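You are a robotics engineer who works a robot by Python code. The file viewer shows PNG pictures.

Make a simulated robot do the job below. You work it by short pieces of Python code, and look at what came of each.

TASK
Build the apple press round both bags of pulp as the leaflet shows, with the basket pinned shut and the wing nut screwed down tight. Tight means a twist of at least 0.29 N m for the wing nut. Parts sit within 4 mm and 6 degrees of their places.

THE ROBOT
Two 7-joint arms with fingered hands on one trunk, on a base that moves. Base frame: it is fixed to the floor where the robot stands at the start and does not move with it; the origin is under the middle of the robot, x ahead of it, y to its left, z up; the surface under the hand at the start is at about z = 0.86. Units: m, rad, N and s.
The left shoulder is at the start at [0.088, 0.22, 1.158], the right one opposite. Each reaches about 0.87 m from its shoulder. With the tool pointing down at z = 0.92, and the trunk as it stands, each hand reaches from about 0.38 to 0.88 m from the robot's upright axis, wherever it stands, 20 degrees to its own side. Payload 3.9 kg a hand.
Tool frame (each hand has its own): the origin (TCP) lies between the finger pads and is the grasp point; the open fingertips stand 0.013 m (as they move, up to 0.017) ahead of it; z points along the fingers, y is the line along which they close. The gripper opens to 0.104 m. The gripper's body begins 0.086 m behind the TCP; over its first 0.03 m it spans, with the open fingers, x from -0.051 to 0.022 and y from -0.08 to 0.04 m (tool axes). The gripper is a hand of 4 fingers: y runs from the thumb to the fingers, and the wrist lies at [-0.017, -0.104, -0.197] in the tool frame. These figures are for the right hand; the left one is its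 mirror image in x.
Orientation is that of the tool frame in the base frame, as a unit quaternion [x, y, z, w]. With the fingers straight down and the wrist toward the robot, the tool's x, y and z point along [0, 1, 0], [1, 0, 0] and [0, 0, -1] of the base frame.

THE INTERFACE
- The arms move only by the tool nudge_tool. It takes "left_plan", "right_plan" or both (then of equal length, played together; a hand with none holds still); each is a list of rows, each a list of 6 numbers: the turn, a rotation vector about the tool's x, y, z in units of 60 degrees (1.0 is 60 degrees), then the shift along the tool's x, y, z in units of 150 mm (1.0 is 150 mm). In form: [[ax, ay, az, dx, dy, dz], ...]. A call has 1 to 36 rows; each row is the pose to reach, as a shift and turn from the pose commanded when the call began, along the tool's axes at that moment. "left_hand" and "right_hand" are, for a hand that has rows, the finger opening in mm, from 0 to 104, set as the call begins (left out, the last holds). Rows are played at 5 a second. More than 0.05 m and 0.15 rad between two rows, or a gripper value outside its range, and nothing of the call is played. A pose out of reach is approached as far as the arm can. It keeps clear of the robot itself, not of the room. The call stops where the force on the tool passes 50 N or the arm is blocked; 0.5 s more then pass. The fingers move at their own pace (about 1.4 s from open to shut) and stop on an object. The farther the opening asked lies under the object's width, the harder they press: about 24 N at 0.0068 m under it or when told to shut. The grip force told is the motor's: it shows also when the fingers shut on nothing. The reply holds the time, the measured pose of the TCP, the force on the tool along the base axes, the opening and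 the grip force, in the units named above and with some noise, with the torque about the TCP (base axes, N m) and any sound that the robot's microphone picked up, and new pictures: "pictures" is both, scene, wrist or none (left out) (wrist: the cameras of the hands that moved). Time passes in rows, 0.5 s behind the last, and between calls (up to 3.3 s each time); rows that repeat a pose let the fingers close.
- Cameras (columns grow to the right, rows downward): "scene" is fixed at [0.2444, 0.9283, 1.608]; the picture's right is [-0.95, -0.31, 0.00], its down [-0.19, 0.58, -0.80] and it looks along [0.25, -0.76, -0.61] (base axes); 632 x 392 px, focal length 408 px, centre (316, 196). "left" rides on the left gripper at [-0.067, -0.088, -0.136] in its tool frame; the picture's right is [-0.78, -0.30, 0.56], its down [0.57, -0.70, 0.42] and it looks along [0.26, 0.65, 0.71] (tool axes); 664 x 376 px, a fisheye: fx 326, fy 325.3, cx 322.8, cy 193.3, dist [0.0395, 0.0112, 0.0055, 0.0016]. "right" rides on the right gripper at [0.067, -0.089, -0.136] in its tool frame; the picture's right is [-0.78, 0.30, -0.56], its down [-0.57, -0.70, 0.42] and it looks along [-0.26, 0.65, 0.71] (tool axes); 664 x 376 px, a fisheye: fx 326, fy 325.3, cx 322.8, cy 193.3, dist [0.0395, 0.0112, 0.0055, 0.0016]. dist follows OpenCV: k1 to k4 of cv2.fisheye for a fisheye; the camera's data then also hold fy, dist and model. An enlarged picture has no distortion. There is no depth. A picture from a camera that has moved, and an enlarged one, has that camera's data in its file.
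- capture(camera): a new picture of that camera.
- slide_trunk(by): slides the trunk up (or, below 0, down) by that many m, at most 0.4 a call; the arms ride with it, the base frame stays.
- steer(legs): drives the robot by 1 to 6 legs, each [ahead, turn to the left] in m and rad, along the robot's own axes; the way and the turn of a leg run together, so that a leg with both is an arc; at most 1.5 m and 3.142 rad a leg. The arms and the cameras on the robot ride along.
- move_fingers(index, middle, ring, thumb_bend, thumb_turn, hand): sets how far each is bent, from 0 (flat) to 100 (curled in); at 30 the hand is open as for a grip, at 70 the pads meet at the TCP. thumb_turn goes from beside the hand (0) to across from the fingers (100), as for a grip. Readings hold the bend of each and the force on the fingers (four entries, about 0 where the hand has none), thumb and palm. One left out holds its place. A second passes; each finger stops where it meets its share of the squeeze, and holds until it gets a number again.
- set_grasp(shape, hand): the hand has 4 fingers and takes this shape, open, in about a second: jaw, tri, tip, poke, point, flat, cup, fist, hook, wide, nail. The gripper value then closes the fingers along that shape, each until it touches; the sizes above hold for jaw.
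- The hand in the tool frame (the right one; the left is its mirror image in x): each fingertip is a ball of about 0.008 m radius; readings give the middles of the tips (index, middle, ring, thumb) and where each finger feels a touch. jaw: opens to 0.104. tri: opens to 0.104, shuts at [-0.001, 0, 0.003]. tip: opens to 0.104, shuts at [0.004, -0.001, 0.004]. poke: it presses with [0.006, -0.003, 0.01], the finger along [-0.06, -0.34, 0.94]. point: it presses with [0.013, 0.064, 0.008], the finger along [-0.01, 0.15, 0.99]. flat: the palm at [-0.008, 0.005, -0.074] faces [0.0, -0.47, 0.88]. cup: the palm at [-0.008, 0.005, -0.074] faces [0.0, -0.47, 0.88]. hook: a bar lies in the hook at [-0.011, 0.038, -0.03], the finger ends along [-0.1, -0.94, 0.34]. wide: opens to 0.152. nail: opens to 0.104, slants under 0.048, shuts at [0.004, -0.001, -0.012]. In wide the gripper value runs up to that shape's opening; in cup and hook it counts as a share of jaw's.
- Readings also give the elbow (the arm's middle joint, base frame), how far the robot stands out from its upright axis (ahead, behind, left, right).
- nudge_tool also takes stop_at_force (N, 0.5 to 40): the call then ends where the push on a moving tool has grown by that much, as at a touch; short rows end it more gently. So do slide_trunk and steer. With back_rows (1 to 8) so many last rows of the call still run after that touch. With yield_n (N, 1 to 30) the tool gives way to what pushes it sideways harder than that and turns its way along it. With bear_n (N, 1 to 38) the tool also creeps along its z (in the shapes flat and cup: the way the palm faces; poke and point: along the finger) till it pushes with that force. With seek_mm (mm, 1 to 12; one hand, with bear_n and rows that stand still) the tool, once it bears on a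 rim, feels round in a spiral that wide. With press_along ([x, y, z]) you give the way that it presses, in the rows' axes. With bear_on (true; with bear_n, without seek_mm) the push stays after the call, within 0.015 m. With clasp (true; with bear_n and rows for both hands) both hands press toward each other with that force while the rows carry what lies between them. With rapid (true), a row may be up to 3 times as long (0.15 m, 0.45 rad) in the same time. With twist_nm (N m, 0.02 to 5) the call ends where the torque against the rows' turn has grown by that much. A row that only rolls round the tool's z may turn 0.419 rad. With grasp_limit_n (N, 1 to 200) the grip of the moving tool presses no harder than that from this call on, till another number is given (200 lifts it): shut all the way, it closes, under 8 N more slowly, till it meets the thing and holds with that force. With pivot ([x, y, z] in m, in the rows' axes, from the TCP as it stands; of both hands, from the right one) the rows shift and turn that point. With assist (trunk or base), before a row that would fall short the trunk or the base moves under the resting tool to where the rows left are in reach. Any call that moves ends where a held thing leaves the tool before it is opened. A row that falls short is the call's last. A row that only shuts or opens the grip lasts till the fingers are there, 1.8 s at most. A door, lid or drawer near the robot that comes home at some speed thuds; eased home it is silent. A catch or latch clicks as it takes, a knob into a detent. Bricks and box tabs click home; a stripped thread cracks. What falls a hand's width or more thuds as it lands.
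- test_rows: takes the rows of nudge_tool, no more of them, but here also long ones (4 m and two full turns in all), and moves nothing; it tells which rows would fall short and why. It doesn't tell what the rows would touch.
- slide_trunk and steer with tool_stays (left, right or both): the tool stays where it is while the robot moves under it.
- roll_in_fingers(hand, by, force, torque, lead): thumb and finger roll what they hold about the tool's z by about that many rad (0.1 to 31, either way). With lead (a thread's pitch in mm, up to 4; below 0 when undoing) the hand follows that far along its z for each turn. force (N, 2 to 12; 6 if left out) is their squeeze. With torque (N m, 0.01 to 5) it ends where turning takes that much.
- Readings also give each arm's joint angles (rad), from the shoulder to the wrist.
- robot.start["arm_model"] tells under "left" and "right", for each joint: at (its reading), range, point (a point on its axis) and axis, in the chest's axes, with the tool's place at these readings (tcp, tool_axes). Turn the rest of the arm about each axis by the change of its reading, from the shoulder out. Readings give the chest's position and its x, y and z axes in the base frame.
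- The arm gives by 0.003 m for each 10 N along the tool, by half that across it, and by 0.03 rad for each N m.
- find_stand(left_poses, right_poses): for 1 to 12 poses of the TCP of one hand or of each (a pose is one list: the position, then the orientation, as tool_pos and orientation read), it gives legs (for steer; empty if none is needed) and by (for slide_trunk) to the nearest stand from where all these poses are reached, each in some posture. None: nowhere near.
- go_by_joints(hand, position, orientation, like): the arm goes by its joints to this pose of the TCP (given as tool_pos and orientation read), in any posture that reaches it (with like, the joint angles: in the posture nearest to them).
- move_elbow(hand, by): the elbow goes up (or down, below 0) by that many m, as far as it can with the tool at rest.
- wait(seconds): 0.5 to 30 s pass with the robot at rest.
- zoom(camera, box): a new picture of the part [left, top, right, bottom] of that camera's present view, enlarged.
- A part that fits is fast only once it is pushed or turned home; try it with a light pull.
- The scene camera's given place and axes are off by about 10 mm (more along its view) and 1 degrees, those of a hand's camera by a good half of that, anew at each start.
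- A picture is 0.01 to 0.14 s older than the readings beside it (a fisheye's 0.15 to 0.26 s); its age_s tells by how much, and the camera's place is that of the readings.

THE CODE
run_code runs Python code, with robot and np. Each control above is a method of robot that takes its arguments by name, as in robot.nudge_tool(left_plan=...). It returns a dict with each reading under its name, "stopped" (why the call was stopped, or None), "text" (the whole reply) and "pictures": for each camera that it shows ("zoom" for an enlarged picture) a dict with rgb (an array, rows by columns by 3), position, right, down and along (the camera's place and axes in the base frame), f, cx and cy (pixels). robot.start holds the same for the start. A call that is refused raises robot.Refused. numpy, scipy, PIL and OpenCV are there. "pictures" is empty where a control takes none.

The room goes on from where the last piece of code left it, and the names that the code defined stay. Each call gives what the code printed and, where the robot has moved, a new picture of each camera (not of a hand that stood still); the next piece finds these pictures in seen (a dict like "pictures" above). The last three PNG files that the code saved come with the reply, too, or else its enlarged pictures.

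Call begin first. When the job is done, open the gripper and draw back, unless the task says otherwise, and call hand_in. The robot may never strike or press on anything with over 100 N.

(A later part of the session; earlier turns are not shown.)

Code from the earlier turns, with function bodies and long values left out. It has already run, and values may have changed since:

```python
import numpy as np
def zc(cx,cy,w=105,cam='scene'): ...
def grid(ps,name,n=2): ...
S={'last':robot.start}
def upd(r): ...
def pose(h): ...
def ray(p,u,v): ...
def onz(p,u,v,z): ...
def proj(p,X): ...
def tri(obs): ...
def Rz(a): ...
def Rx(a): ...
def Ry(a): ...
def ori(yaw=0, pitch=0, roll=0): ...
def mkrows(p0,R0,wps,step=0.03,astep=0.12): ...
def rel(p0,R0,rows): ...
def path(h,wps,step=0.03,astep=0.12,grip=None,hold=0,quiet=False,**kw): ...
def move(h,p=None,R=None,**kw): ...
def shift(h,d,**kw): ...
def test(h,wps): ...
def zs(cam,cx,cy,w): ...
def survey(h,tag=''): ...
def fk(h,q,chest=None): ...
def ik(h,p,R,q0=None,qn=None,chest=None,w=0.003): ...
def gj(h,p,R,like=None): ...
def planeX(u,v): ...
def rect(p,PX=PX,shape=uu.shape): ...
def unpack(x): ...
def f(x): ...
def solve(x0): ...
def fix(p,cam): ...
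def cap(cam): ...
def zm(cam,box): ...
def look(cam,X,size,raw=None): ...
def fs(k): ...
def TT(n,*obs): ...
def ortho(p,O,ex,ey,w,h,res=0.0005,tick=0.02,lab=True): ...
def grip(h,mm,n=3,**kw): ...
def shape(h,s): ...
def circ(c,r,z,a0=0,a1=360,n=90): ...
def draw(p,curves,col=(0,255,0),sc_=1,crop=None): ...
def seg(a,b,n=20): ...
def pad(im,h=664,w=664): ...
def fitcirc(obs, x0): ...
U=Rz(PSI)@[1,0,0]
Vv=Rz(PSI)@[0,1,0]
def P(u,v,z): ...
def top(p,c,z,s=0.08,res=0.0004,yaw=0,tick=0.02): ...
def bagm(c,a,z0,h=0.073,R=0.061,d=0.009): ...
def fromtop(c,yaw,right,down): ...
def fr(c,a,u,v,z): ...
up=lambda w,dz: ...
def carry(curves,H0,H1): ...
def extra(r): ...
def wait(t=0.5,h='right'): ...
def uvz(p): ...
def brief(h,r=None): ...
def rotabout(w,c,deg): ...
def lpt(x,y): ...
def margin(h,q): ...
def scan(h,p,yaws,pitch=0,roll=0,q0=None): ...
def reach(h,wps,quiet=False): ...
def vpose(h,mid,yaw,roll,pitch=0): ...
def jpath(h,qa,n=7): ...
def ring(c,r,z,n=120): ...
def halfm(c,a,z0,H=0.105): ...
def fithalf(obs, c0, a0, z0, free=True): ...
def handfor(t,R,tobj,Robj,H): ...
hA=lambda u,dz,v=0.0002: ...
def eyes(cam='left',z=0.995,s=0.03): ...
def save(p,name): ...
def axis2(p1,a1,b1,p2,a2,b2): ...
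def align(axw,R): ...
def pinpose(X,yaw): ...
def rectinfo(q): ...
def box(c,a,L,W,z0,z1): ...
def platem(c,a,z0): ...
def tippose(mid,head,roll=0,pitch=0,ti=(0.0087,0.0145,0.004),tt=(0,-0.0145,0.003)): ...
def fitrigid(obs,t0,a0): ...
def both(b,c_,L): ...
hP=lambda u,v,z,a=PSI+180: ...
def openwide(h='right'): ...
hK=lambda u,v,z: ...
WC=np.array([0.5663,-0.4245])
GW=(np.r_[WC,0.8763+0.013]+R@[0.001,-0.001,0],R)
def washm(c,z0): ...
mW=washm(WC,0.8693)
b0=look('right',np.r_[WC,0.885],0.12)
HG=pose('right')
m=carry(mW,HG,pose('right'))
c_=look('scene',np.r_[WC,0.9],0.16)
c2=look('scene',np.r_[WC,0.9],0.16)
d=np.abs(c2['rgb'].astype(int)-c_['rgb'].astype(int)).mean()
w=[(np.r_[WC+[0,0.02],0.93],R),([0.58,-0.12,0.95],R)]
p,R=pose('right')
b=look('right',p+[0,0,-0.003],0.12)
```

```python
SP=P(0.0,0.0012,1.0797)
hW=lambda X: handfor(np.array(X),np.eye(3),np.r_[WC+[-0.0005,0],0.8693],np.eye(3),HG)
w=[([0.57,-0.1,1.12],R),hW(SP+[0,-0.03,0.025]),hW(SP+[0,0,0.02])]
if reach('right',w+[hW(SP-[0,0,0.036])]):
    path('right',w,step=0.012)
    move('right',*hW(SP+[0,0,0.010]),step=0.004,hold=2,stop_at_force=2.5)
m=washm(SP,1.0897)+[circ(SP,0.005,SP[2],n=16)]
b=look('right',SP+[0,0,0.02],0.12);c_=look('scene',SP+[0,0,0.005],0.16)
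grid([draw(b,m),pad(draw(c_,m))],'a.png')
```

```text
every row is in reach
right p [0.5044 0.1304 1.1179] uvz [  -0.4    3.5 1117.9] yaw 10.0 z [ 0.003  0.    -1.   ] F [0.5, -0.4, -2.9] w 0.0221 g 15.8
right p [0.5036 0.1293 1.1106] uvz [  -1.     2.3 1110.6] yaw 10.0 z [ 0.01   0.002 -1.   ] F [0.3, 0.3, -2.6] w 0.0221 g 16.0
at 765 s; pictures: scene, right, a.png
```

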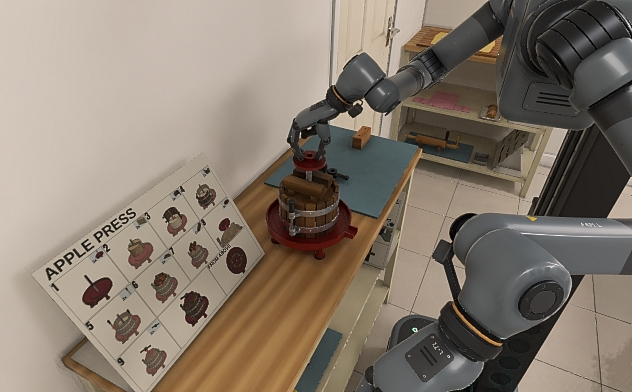

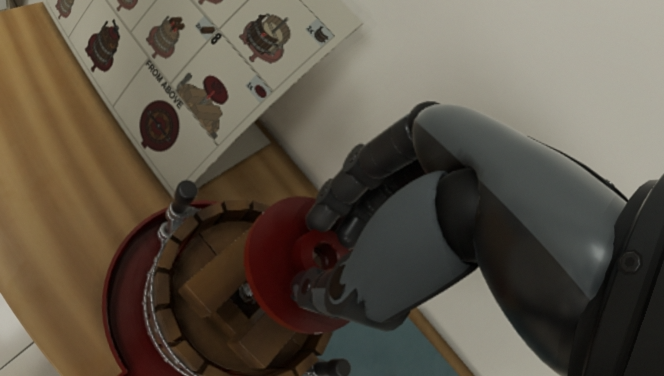

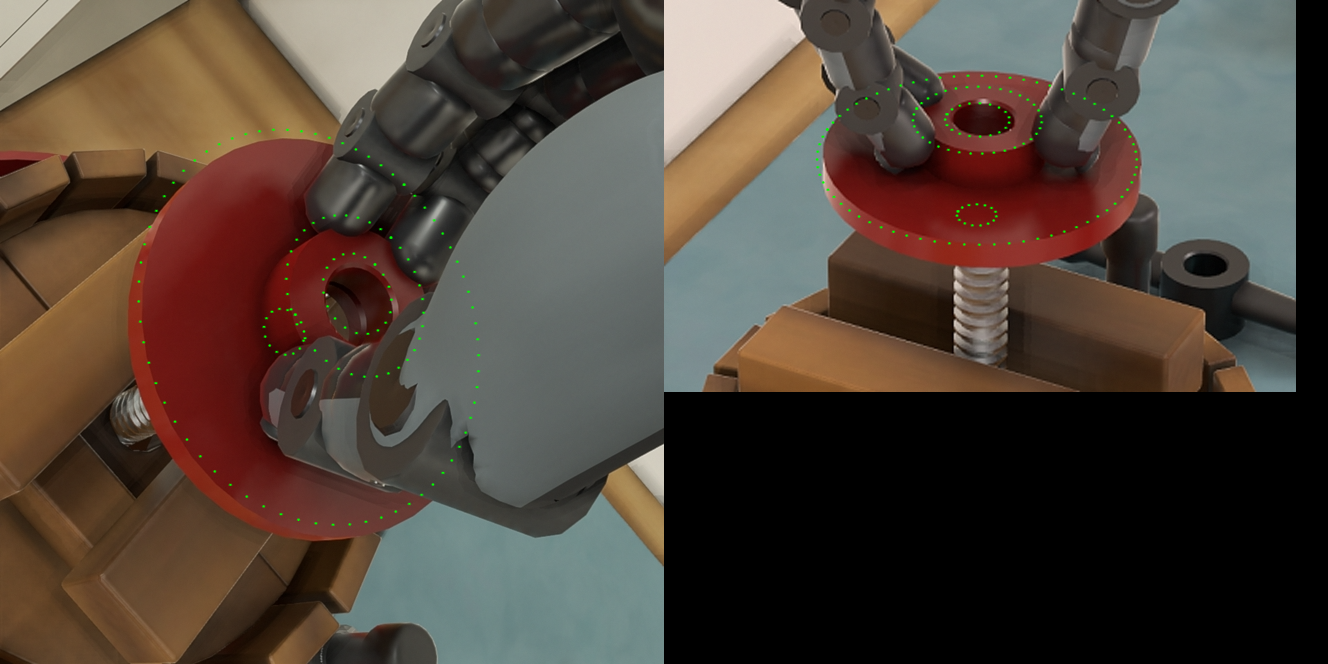

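```python
shift('right',0.001*Vv+0.0003*U,hold=1,quiet=True)
r=shift('right',[0,0,-0.05],step=0.0014,stop_at_force=4);print(wait(),S['last']['right_finger forces'])
m=washm(SP,1.0447)
b=look('right',SP+[0,0,-0.02],0.12);c_=look('scene',SP+[0,0,-0.02],0.16)
grid([draw(b,m),pad(draw(c_,m))],'a.png')
```

```text
right p [0.5044 0.1317 1.066 ] uvz [  -0.6    4.8 1066. ] yaw 10.0 z [ 0.008  0.004 -1.   ] F [0.4, -0.2, -1.6] w 0.0231 g 16.1
   >> stopped in row 36 (right hand): the force on the tool changed by as much as was asked; the commanded pose now lies on the row's line, as far along as the tool got
[ 0.41  0.22 -1.21] [5.8, 10.1, 0.0, 0.0, 14.3, 0.0]
at 774 s; pictures: scene, right, a.png
```

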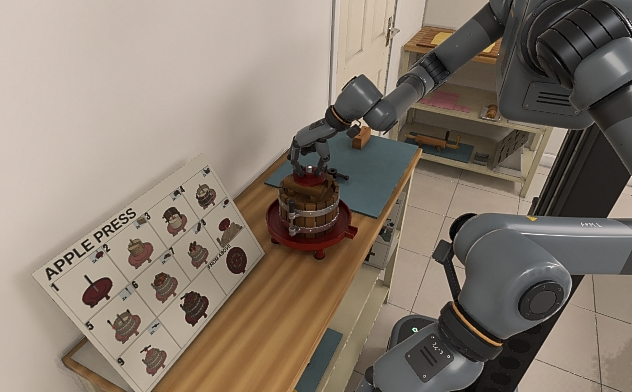

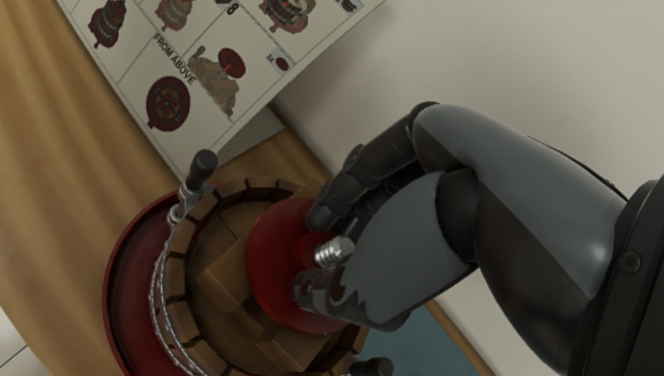

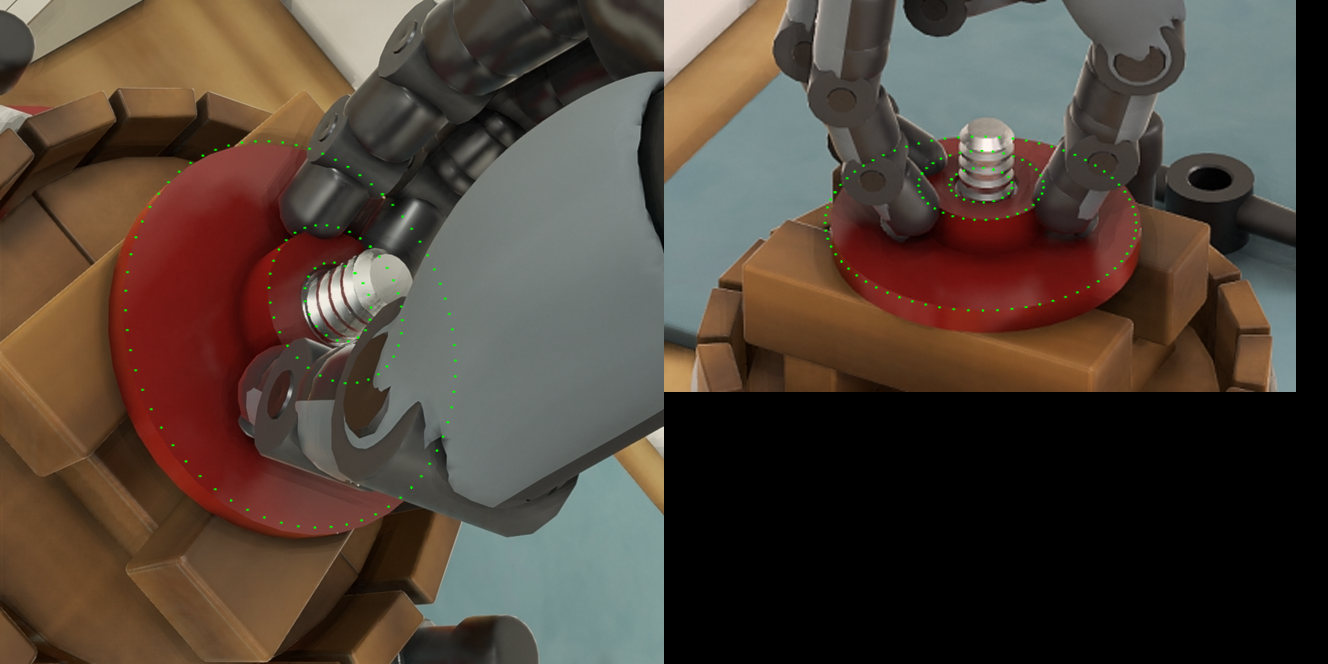

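```python
import inspect
print(S['last'].keys())
brief('right')
```

```text
dict_keys(['stopped', 'text', 'time', 'left_tool_pos', 'left_orientation', 'left_ft_force', 'left_ft_torque', 'left_width', 'left_grasp_force', 'left_shape', 'left_bend', 'left_finger forces', 'left_fingertips', 'left_joint angles', 'left_elbow', 'right_tool_pos', 'right_orientation', 'right_ft_force', 'right_ft_torque', 'right_width', 'right_grasp_force', 'right_shape', 'right_bend', 'right_finger forces', 'right_fingertips', 'right_joint angles', 'right_elbow', 'trunk travel left (down, up)', 'robot x, y, heading', 'stands out', 'chest position', 'chest axes', 'pictures', 'arm_model', "right joints allow a turn about the tool's z of", "left joints allow a turn about the tool's z of", 'left_mean force', 'right_mean force', 'right hand out of reach, approached as far as the arm can', 'right_touch', 'stopped in row 10 (right hand)', 'stopped in row 6 (right hand)', 'stopped in row 9 (right hand)', 'left_touch', 'stopped in row 10 (left hand)', 'stopped in row 19 (left hand)', 'stopped in row 16 (left hand)', 'left hand out of reach, approached as far as the arm can', 'stopped in row 15 (right hand)', 'stopped in row 11 (right hand)', 'stopped in row 29 (right hand)', 'stopped in row 28 (right hand)', 'stopped in row 27 (right hand)', 'stopped in row 22 (right hand)', 'stopped in row 12 (right hand)', 'stopped in row 36 (right hand)'])
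right p [0.5039 0.1311 1.0662] uvz [  -1.     4.1 1066.2] yaw 10.0 z [ 0.01   0.002 -1.   ] F [1.0, 1.1, -2.8] w 0.0231 g 15.8
at 774 s; pictures: none, as the robot has not moved
```

```python
print(wait(1.0))
shift('right',[0,0,-0.0007],hold=2)
print(wait(1.0))
grip('right',46,6)
shift('right',[0,0,0.06],step=0.01,hold=1)
a=look('scene',P(0,0,1.05),0.25)
grid([a],'a.png',1)
```

```text
[ 0.15  0.2  -2.04]
right p [0.504  0.1311 1.066 ] uvz [  -0.9    4.1 1066. ] yaw 9.8 z [ 0.01   0.002 -1.   ] F [-0.2, -0.1, 0.2] w 0.0231 g 15.9
[-0.09 -0.38 -0.27]
  w 0.046 g 0.0 ff [0.0, 0.0, 0.0, 0.0, 2.0, 0.1] tips [[0.01, 0.031, 0.004], [-0.011, 0.031, 0.004], [-0.03, -0.007, -0.054], [-0.0, -0.032, 0.004]] F [0.0, 0.14, 1.61] None
right p [0.5026 0.131  1.1258] uvz [  -2.3    3.8 1125.8] yaw 10.0 z [ 0.01   0.002 -1.   ] F [-0.4, 0.5, -0.3] w 0.0457 g 0.1
at 780 s; pictures: scene, right, a.png
```

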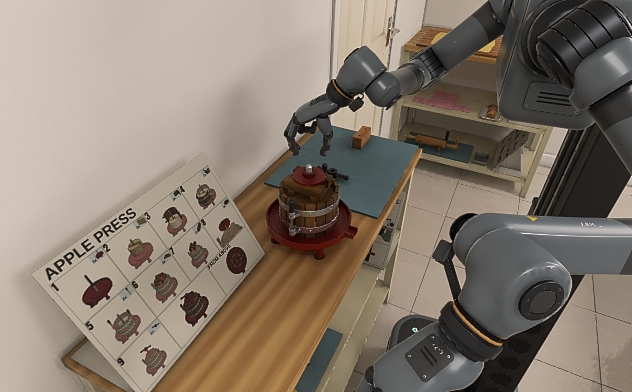

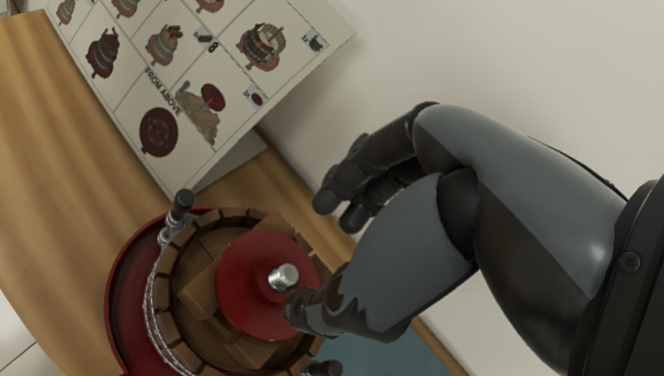

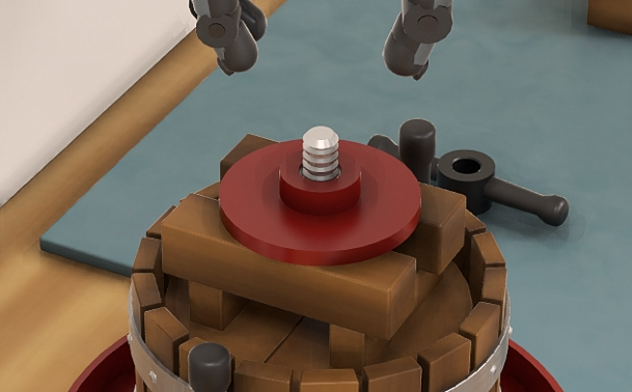

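```python
NUT=np.array([0.5154,-0.1472,0.892])
wps=[(np.array([0.505,0.0,1.14]),ori(40)),(np.array([NUT[0],NUT[1],1.08]),ori(76.3)),(np.array([NUT[0],NUT[1],0.95]),ori(76.3))]
if reach('right',wps):
    path('right',wps,hold=2,grip=56)
    move('right',[NUT[0],NUT[1],0.94],ori(76.3),hold=2)
    print(S['last']['right_joint angles'],S['last']["right joints allow a turn about the tool's z of"])
    a=look('right',NUT,0.17); b=look('scene',NUT,0.2)
    grid([top(a,NUT,0.892,s=0.07,res=0.00025,yaw=-13.7,tick=0.01)],'b.png',1)
    save(a,'a.png'); save(b,'c.png')
```

```text
every row is in reach
right p [ 0.5141 -0.1464  0.948 ] uvz [  49.6 -268.9  948. ] yaw 76.2 z [-0.008 -0.003 -1.   ] F [0.2, -0.3, 0.1] w 0.0555 g 0.1
right p [ 0.5178 -0.1499  0.9401] uvz [  53.8 -271.9  940.1] yaw 76.2 z [ 0.004 -0.    -1.   ] F [0.0, 1.1, 0.5] w 0.0555 g 0.1
[0.485, 0.84, -0.897, 1.618, 1.396, -0.831, -0.824] [2.618, -2.618]
at 785 s; pictures: scene, right, b.png, a.png, c.png
```

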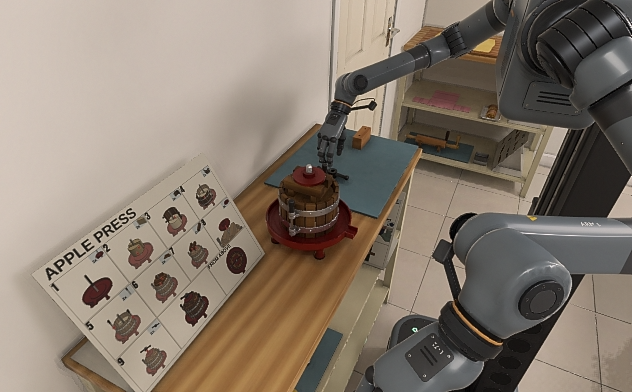

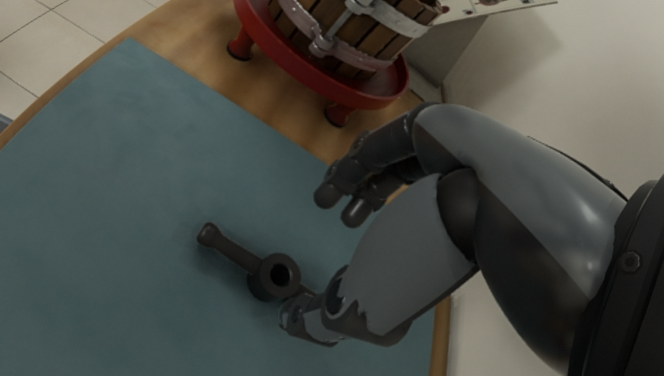

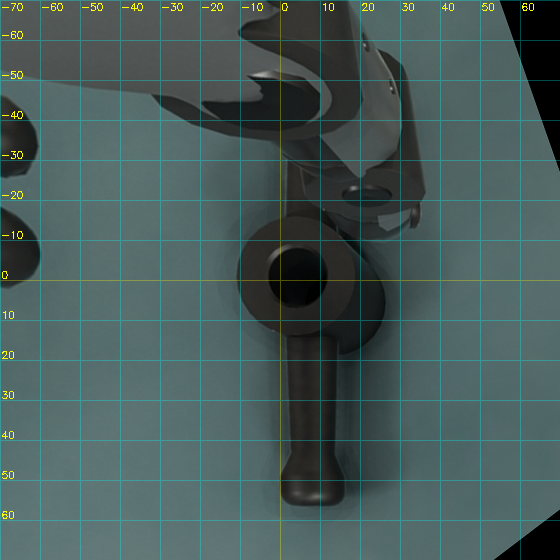

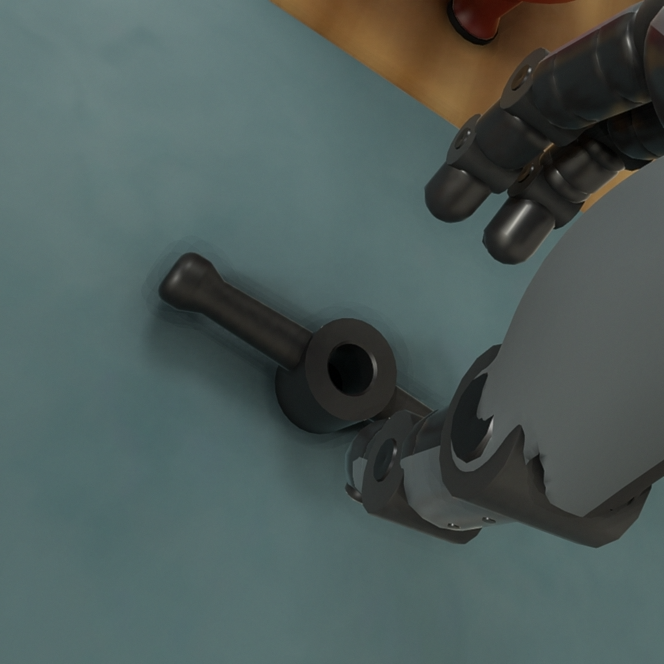

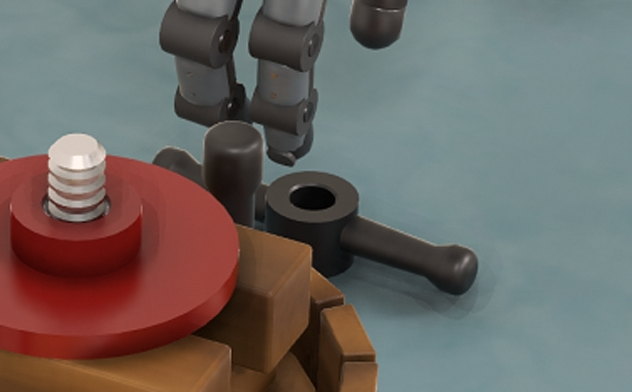

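```python
N2=np.array([0.5154,-0.1513,0.892])
move('right',[N2[0],N2[1],0.905],ori(76.3),step=0.008,hold=2)
wait(0.5)
a=look('right',N2,0.15); b=look('scene',N2,0.14)
p,R=pose('right')
tips=np.array(S['last']['right_fingertips'])
print(tips, p)
def nutm(c,head):
    "c = hub top centre; head = heading of wings (deg)"
    c=np.array(c,float);d=Rz(head)@[1,0,0];zc=c[2]-0.0086
    return [circ(c,0.015,c[2],n=50),circ(c,0.0075,c[2],n=30),circ(c,0.015,c[2]-0.023,n=50),seg(np.r_[c[:2],zc]-0.058*d,np.r_[c[:2],zc]+0.058*d,40)]
cv=nutm(N2,-13.7)
grid([draw(a,cv),pad(draw(b,cv))],'a.png',2)
grid([top(a,p,0.892,s=0.06,res=0.0002,yaw=-13.7,tick=0.01)],'b.png',1)
```

```text
right p [ 0.5143 -0.1504  0.9077] uvz [  50.4 -272.9  907.7] yaw 76.1 z [ 0.004 -0.    -1.   ] F [-1.0, 0.0, -0.2] w 0.0555 g 0.0
[[ 0.0097  0.0354  0.0041]
 [-0.0113  0.0364  0.0037]
 [-0.0297 -0.0074 -0.0542]
 [-0.0004 -0.0369  0.003 ]] [ 0.5144 -0.1502  0.9078]
at 787 s; pictures: scene, right, a.png, b.png
```

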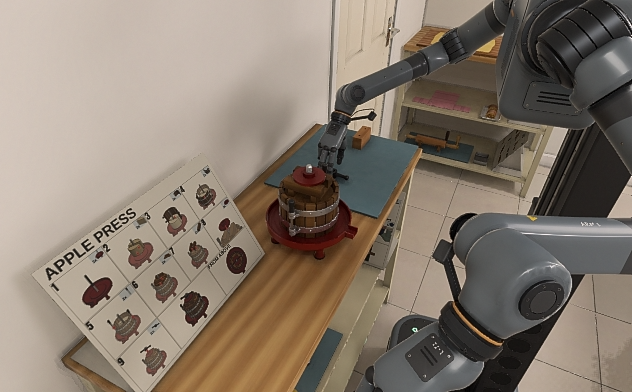

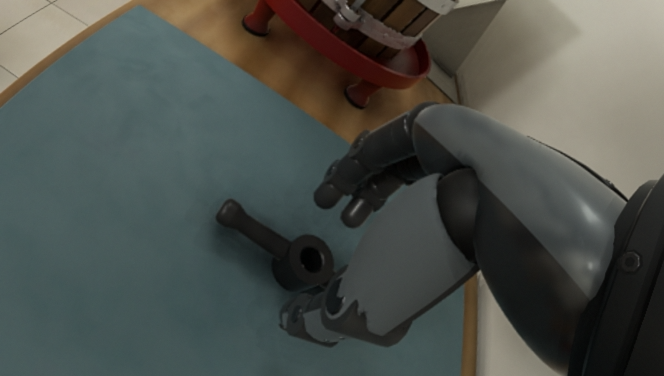

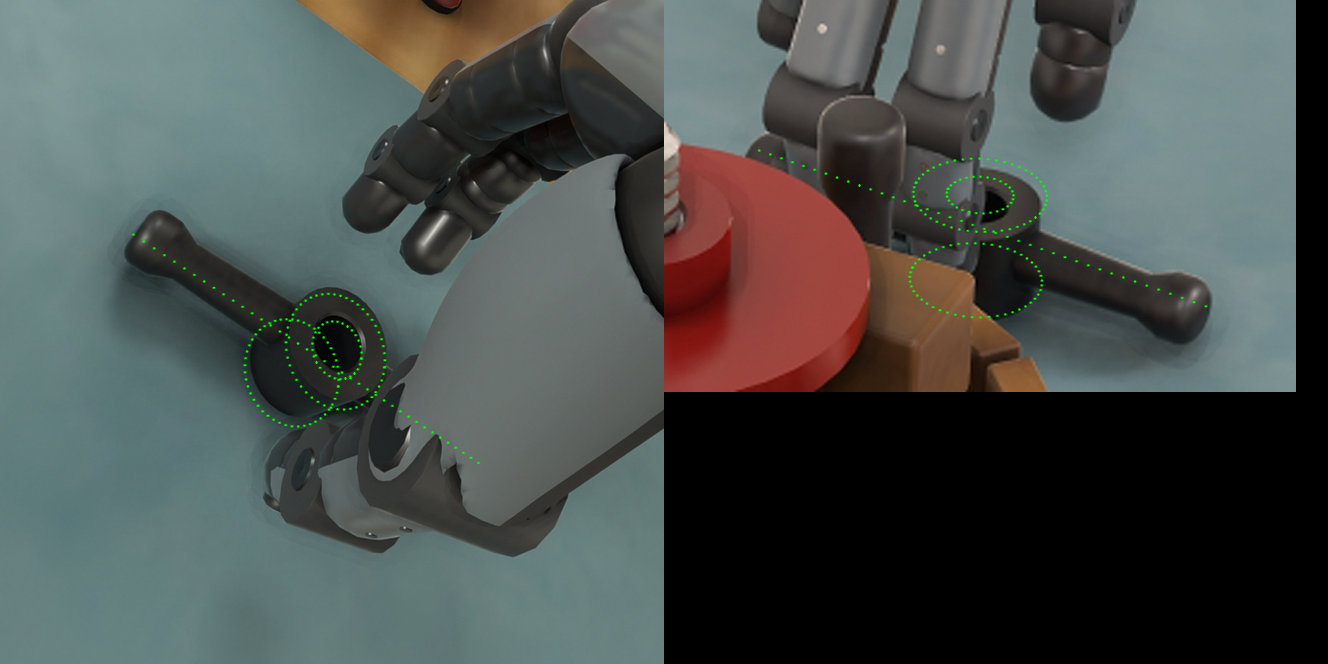

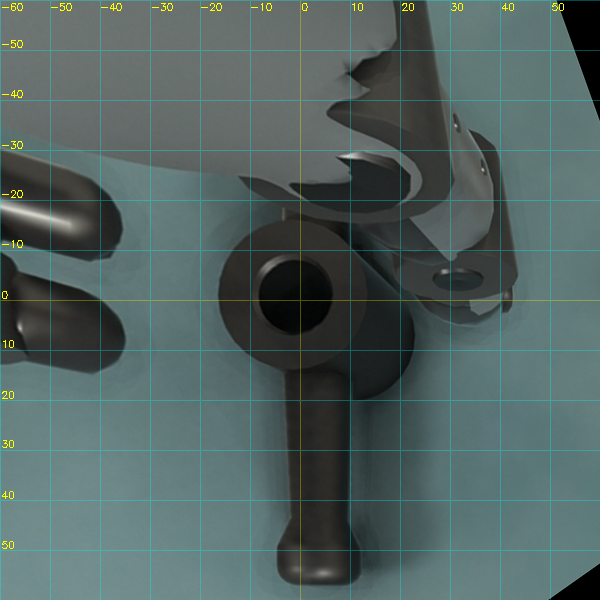

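```python
shift('right',[0,0,-0.0215],step=0.004,hold=2,stop_at_force=4)
print(wait(0.5)); brief('right')
grip('right',34,4,grasp_limit_n=18)
grip('right',0,8,grasp_limit_n=18)
print(wait(0.5)); brief('right')
a=look('right',N2,0.15)
p,R=pose('right')
grid([a['rgb'],pad(top(a,p,0.892,s=0.06,res=0.0002,yaw=-13.7,tick=0.01))],'a.png',2)
```

```text
right p [ 0.5151 -0.1496  0.8853] uvz [  51.1 -272.   885.3] yaw 76.2 z [ 0.002  0.002 -1.   ] F [-0.6, 0.1, 0.0] w 0.0555 g 0.0
[ 0.2   0.24 -0.1 ]
right p [ 0.5151 -0.1497  0.8854] uvz [  51.1 -272.1  885.4] yaw 76.2 z [ 0.002  0.002 -1.   ] F [0.3, 0.1, 0.4] w 0.0555 g 0.0
  w 0.0342 g 0.1 ff [0.0, 0.0, 0.1, 0.0, 0.0, 0.1] tips [[0.009, 0.025, 0.004], [-0.01, 0.025, 0.004], [-0.03, -0.007, -0.054], [0.0, -0.026, 0.002]] F [0.05, 0.04, 0.11] None
  w 0.0216 g 17.3 ff [8.0, 8.3, 0.0, 0.0, 15.8, 0.1] tips [[0.008, 0.017, 0.004], [-0.011, 0.019, 0.003], [-0.03, -0.005, -0.064], [-0.0, -0.02, 0.003]] F [-0.02, 0.13, 0.06] None
[-0.2  -0.65  0.07]
right p [ 0.5151 -0.1498  0.8851] uvz [  51.1 -272.2  885.1] yaw 76.2 z [ 0.002  0.002 -1.   ] F [0.4, 0.6, 0.0] w 0.0216 g 18.0
at 794 s; pictures: scene, right, a.png
```

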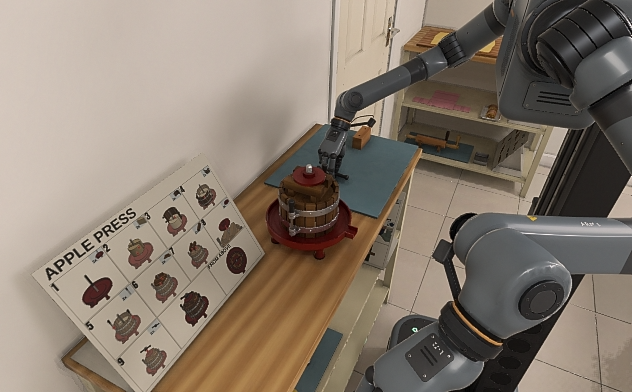

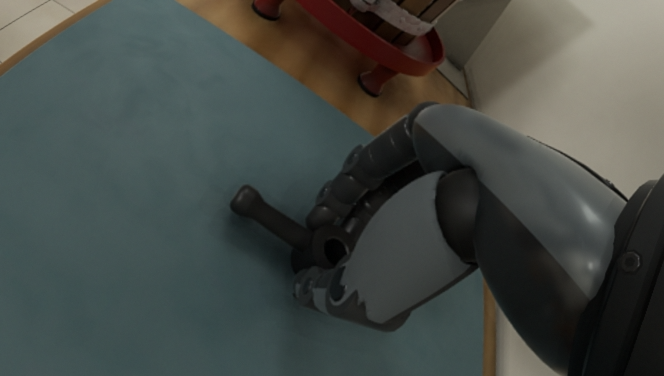

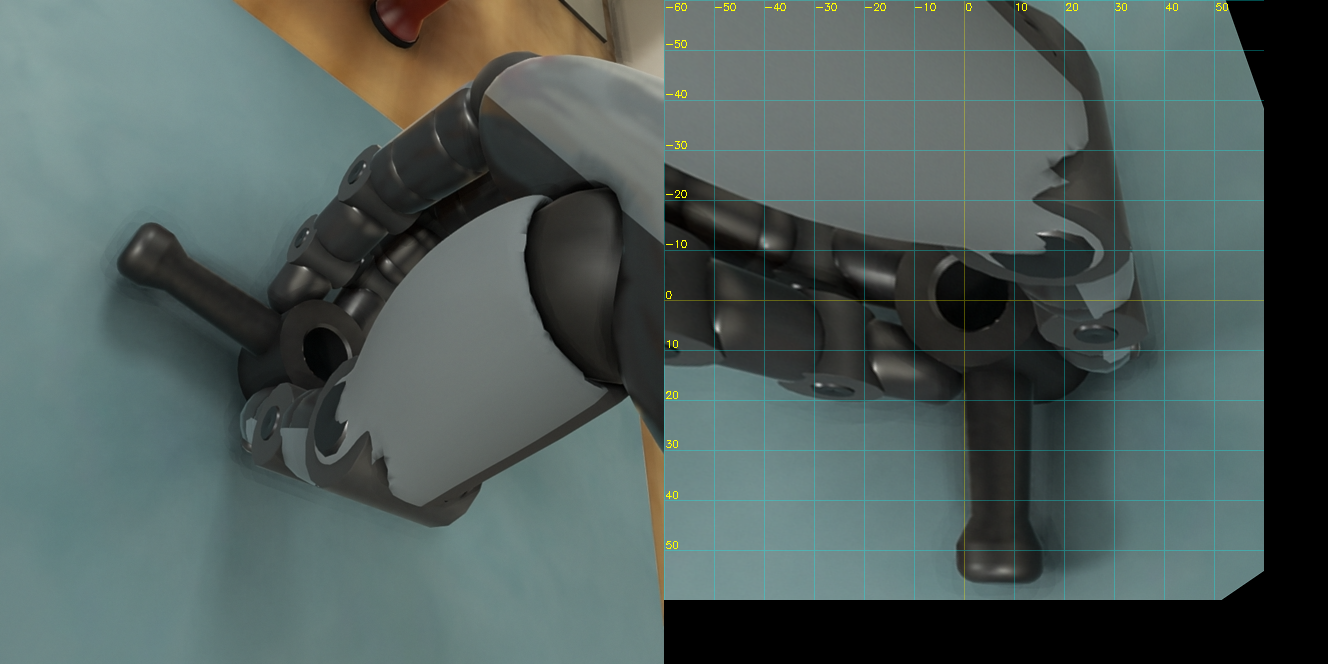

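```python
Hn0=pose('right'); a0=a
shift('right',[0,0,0.012],step=0.003,hold=1)
print(wait(1.0), S['last']['right_ft_torque'])
shift('right',[0,0,0.07],step=0.01,hold=1)
print(wait(1.0), S['last']['right_ft_torque'],S['last']['right_finger forces'])
Hn1=pose('right')
cv0=nutm(np.r_[Hn0[0][:2]+(Rz(-13.7)@[0.0015,-0.0012,0])[:2],0.892],-13.7)
cv=carry(cv0,Hn0,Hn1)
a=look('right',Hn1[0],0.15); b=look('scene',Hn1[0],0.18)
grid([draw(a0,cv0),draw(a,cv),pad(draw(b,cv))],'a.png',3)
```

```text
right p [ 0.5153 -0.1498  0.897 ] uvz [  51.3 -272.1  897. ] yaw 76.2 z [ 0.004 -0.002 -1.   ] F [0.7, 0.6, -1.7] w 0.0216 g 17.2
[ 0.07  0.18 -1.49] [0.01, 0.0, -0.01]
right p [ 0.5129 -0.1494  0.9665] uvz [  48.9 -272.1  966.5] yaw 76.1 z [ 0.002 -0.    -1.   ] F [-0.2, -0.4, -2.1] w 0.0213 g 17.5
[ 0.21  0.12 -1.4 ] [-0.02, 0.02, -0.03] [7.3, 8.5, 0.0, 0.0, 15.0, 0.0]
at 799 s; pictures: scene, right, a.png
```

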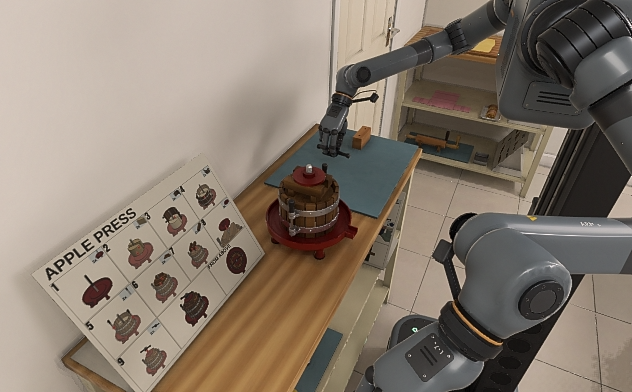

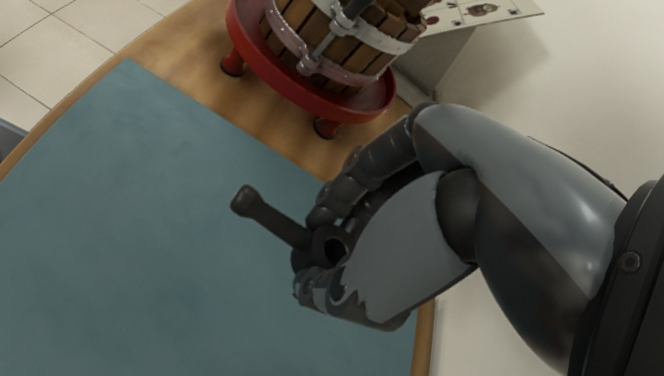

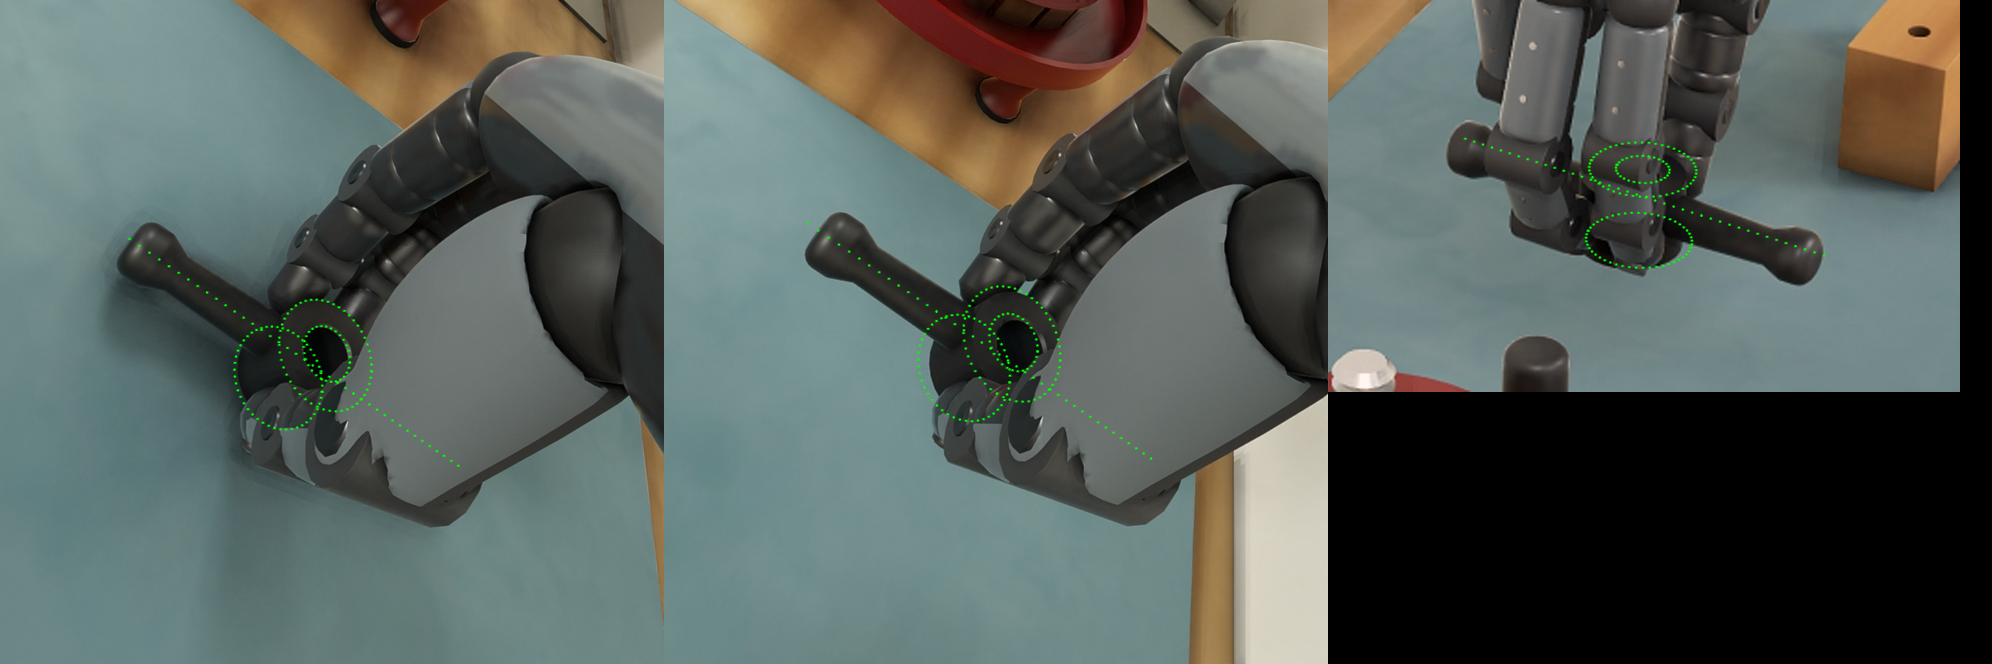

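```python
p,R=pose('right')
wps=[(np.array([p[0],p[1],1.14]),R),(np.array([SP[0],SP[1],1.14]),ori(90))]
if reach('right',wps):
    path('right',wps,hold=2)
    print(S['last']['right_joint angles'],S['last']["right joints allow a turn about the tool's z of"],S['last']['right_elbow'])
    c=np.array([SP[0],SP[1],1.09])
    for y1 in (-60,-90,-120):
        print(y1); reach('right',[(c,ori(90))]+[(c,ori(y)) for y in np.linspace(90,y1,8)[1:]])
    for y1 in (120,140,160):
        print(y1); reach('right',[(c,ori(90))]+[(c,ori(y)) for y in np.linspace(90,y1,4)[1:]])
print(SP)
```

```text
every row is in reach
right p [0.5067 0.1276 1.1378] uvz [   2.3    1.  1137.8] yaw 90.3 z [-0.002 -0.    -1.   ] F [0.1, 0.4, -0.6] w 0.0212 g 18.1
[0.991, 0.431, -1.016, 1.674, 1.286, -1.119, -0.34] [2.094, -1.396] [0.3397, -0.2755, 1.3074]
-60
every row is in reach
-90
right hand would fall short: row 8 (row 8: the arm is stretched; short by 0.002 m and 1.693 rad; another posture of the arm reaches the last pose; with assist the robot looks for a place from which the rows are in reach)
-120
right hand would fall short: row 7, 8 (row 7: the arm is stretched; short by 0.001 m and 1.71 rad; no clear posture reaches the last pose from here; it does with the base 0.1 m ahead and 0.0 to the left; it does with the tool turned by [0.227, -0.14, 0.0] rad about the base axes; with assist the robot looks for a place from which the rows are in reach)
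120
every row is in reach
140
every row is in reach
160
every row is in reach
[0.5045 0.1281 1.0797]
at 803 s; pictures: scene, right
```

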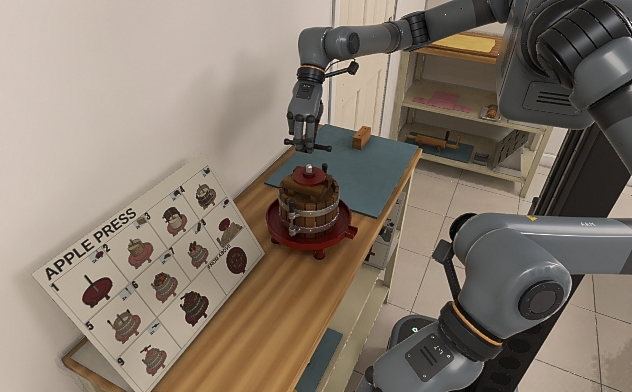

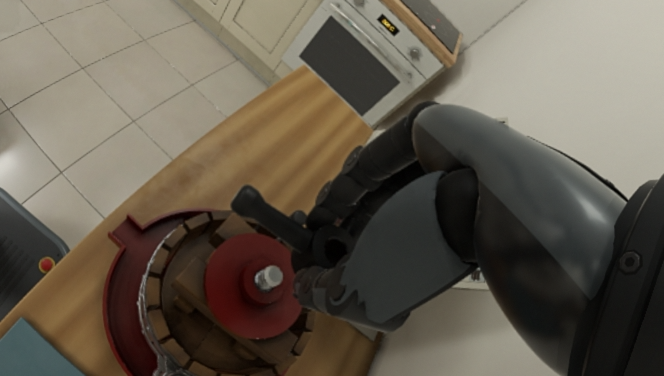

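```python
HV=[]
ims=[];ims2=[]
for y in [130,85,40,-5,-50]:
    move('right',[SP[0],SP[1],1.116],ori(y),astep=0.14,hold=1,quiet=True)
    move('right',[SP[0],SP[1],1.116],ori(y),hold=2,quiet=True)
    wait(0.5);brief('right');print(S['last']['right_joint angles'],S['last']['right_elbow'])
    H=pose('right')
    a=look('right',SP,0.09); b=look('scene',SP+[0,0,0.02],0.16)
    HV.append((y,H,a,b))
    ims.append(top(a,H[0],SP[2],s=0.02,res=0.0001,yaw=0,tick=0.005))
    ims2.append(b['rgb'])
grid(ims,'a.png',5); grid(ims2,'b.png',3)
```

```text
right p [0.5051 0.1266 1.115 ] uvz [   0.8   -0.2 1115. ] yaw 130.3 z [-0.    -0.004 -1.   ] F [-0.3, 0.1, -1.2] w 0.0212 g 17.9
[1.129, 0.232, -0.988, 1.236, 1.658, -1.433, -1.206] [0.3558, -0.2065, 1.3299]
right p [0.5051 0.1266 1.1156] uvz [   0.8   -0.2 1115.6] yaw 85.1 z [ 0.002 -0.    -1.   ] F [0.0, 0.7, -2.1] w 0.0212 g 17.3
[0.962, 0.447, -1.073, 1.691, 1.196, -1.045, -0.23] [0.3326, -0.2858, 1.2973]
right p [0.5053 0.1284 1.1154] uvz [   0.8    1.6 1115.4] yaw 40.2 z [-0.003 -0.007 -1.   ] F [0.9, 0.2, -1.6] w 0.0212 g 18.1
[0.805, 0.358, -1.115, 1.81, 0.464, -1.243, 0.742] [0.3063, -0.2676, 1.2524]
right p [0.5052 0.1275 1.1158] uvz [   0.8    0.7 1115.8] yaw -5.1 z [ 0.  0. -1.] F [0.2, -0.1, -2.4] w 0.0201 g 18.1
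[0.773, 0.108, -1.136, 1.651, 0.103, -1.703, 1.424] [0.288, -0.2002, 1.2316]
right p [0.5048 0.129  1.1147] uvz [   0.2    2.2 1114.7] yaw -49.8 z [ 0.    -0.006 -1.   ] F [0.0, 0.1, -1.4] w 0.02 g 18.8
[1.168, 0.002, -1.337, 1.361, 0.663, -1.995, 2.34] [0.3367, -0.1392, 1.3187]
at 818 s; pictures: scene, right, a.png, b.png
```

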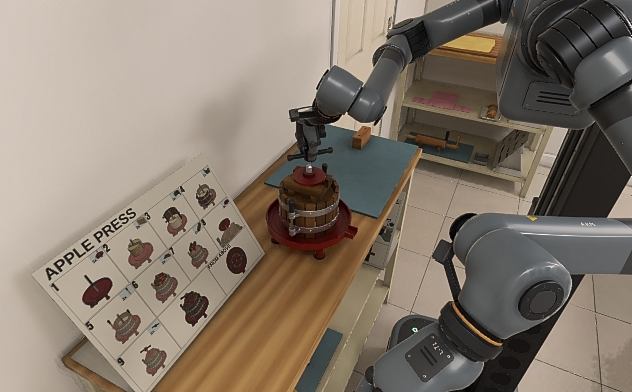

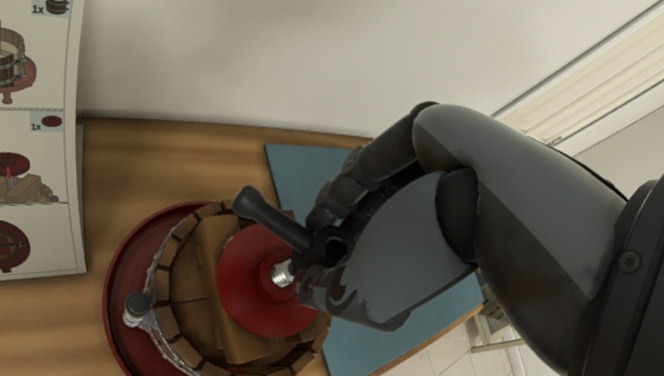

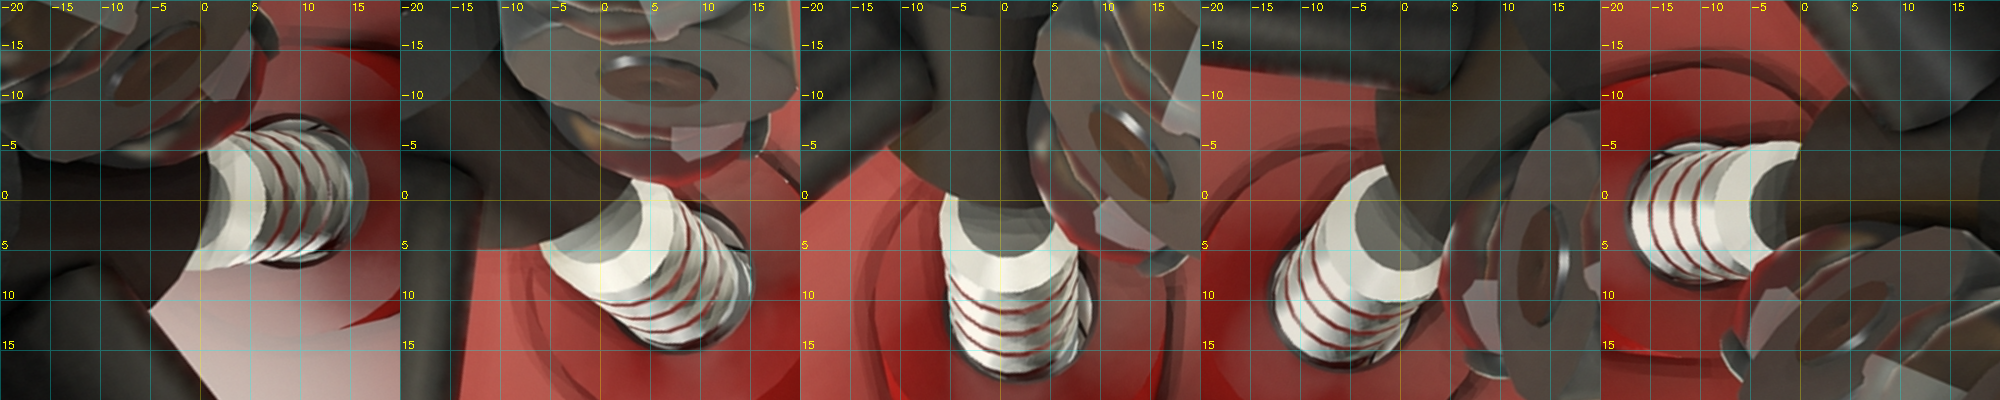

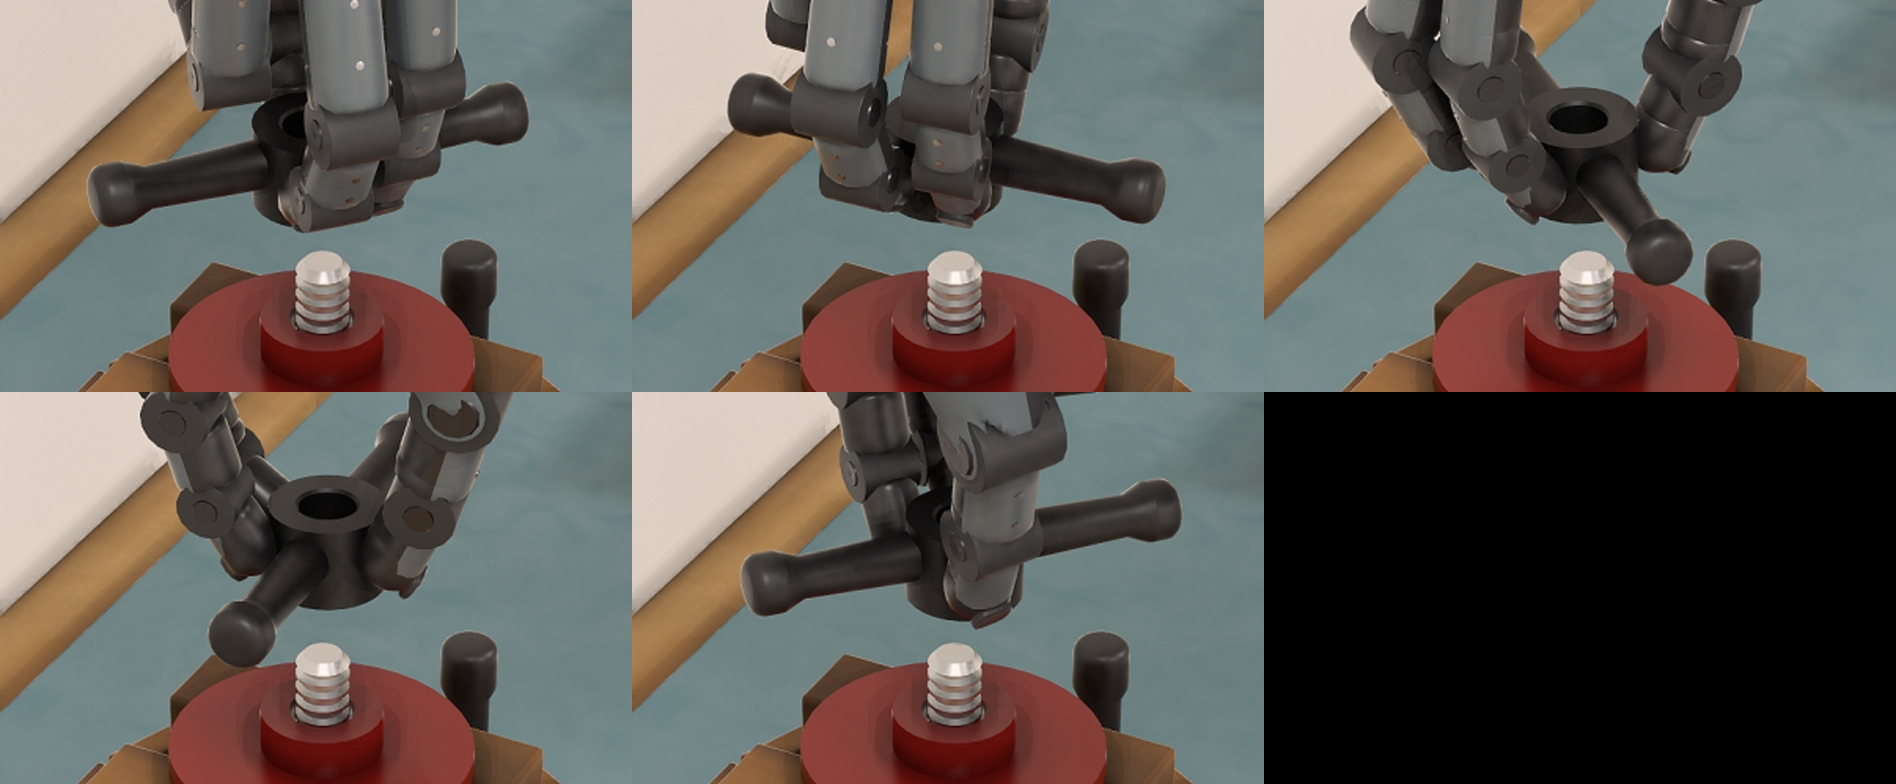

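```python
AX=np.array([0.5039,0.1276]);HUBT=np.array([-0.0027,-0.0011,0])
def np_(y,z,ax=None,hub=None):
    ax=AX if ax is None else ax; hub=HUBT if hub is None else hub
    R=ori(y); return (np.r_[ax,z]-R@hub,R)
path('right',[np_(y,1.116) for y in (-5,40,85,130)],astep=0.14,hold=1)
path('right',[np_(130,1.104)],step=0.004,hold=2); wait(0.5); brief('right'); print(np_(130,1.104)[0])
a=look('right',SP,0.11); b=look('scene',SP+[0,0,0.01],0.16)
grid([a['rgb'],pad(b['rgb'])],'a.png',2)
```

```text
right p [0.501  0.1273 1.1159] uvz [  -3.3   -0.1 1115.9] yaw 130.0 z [-0.008  0.004 -1.   ] F [0.0, 0.7, -1.0] w 0.0192 g 17.8
right p [0.5001 0.1262 1.106 ] uvz [  -4.1   -1.3 1106. ] yaw 130.0 z [ 0.003  0.003 -1.   ] F [-0.3, 0.1, -1.6] w 0.0192 g 17.8
right p [0.5001 0.1262 1.106 ] uvz [  -4.1   -1.3 1106. ] yaw 129.9 z [ 0.003  0.003 -1.   ] F [-0.8, -1.0, -2.7] w 0.0192 g 18.2
[0.5011 0.1267 1.104 ]
at 825 s; pictures: scene, right, a.png
```

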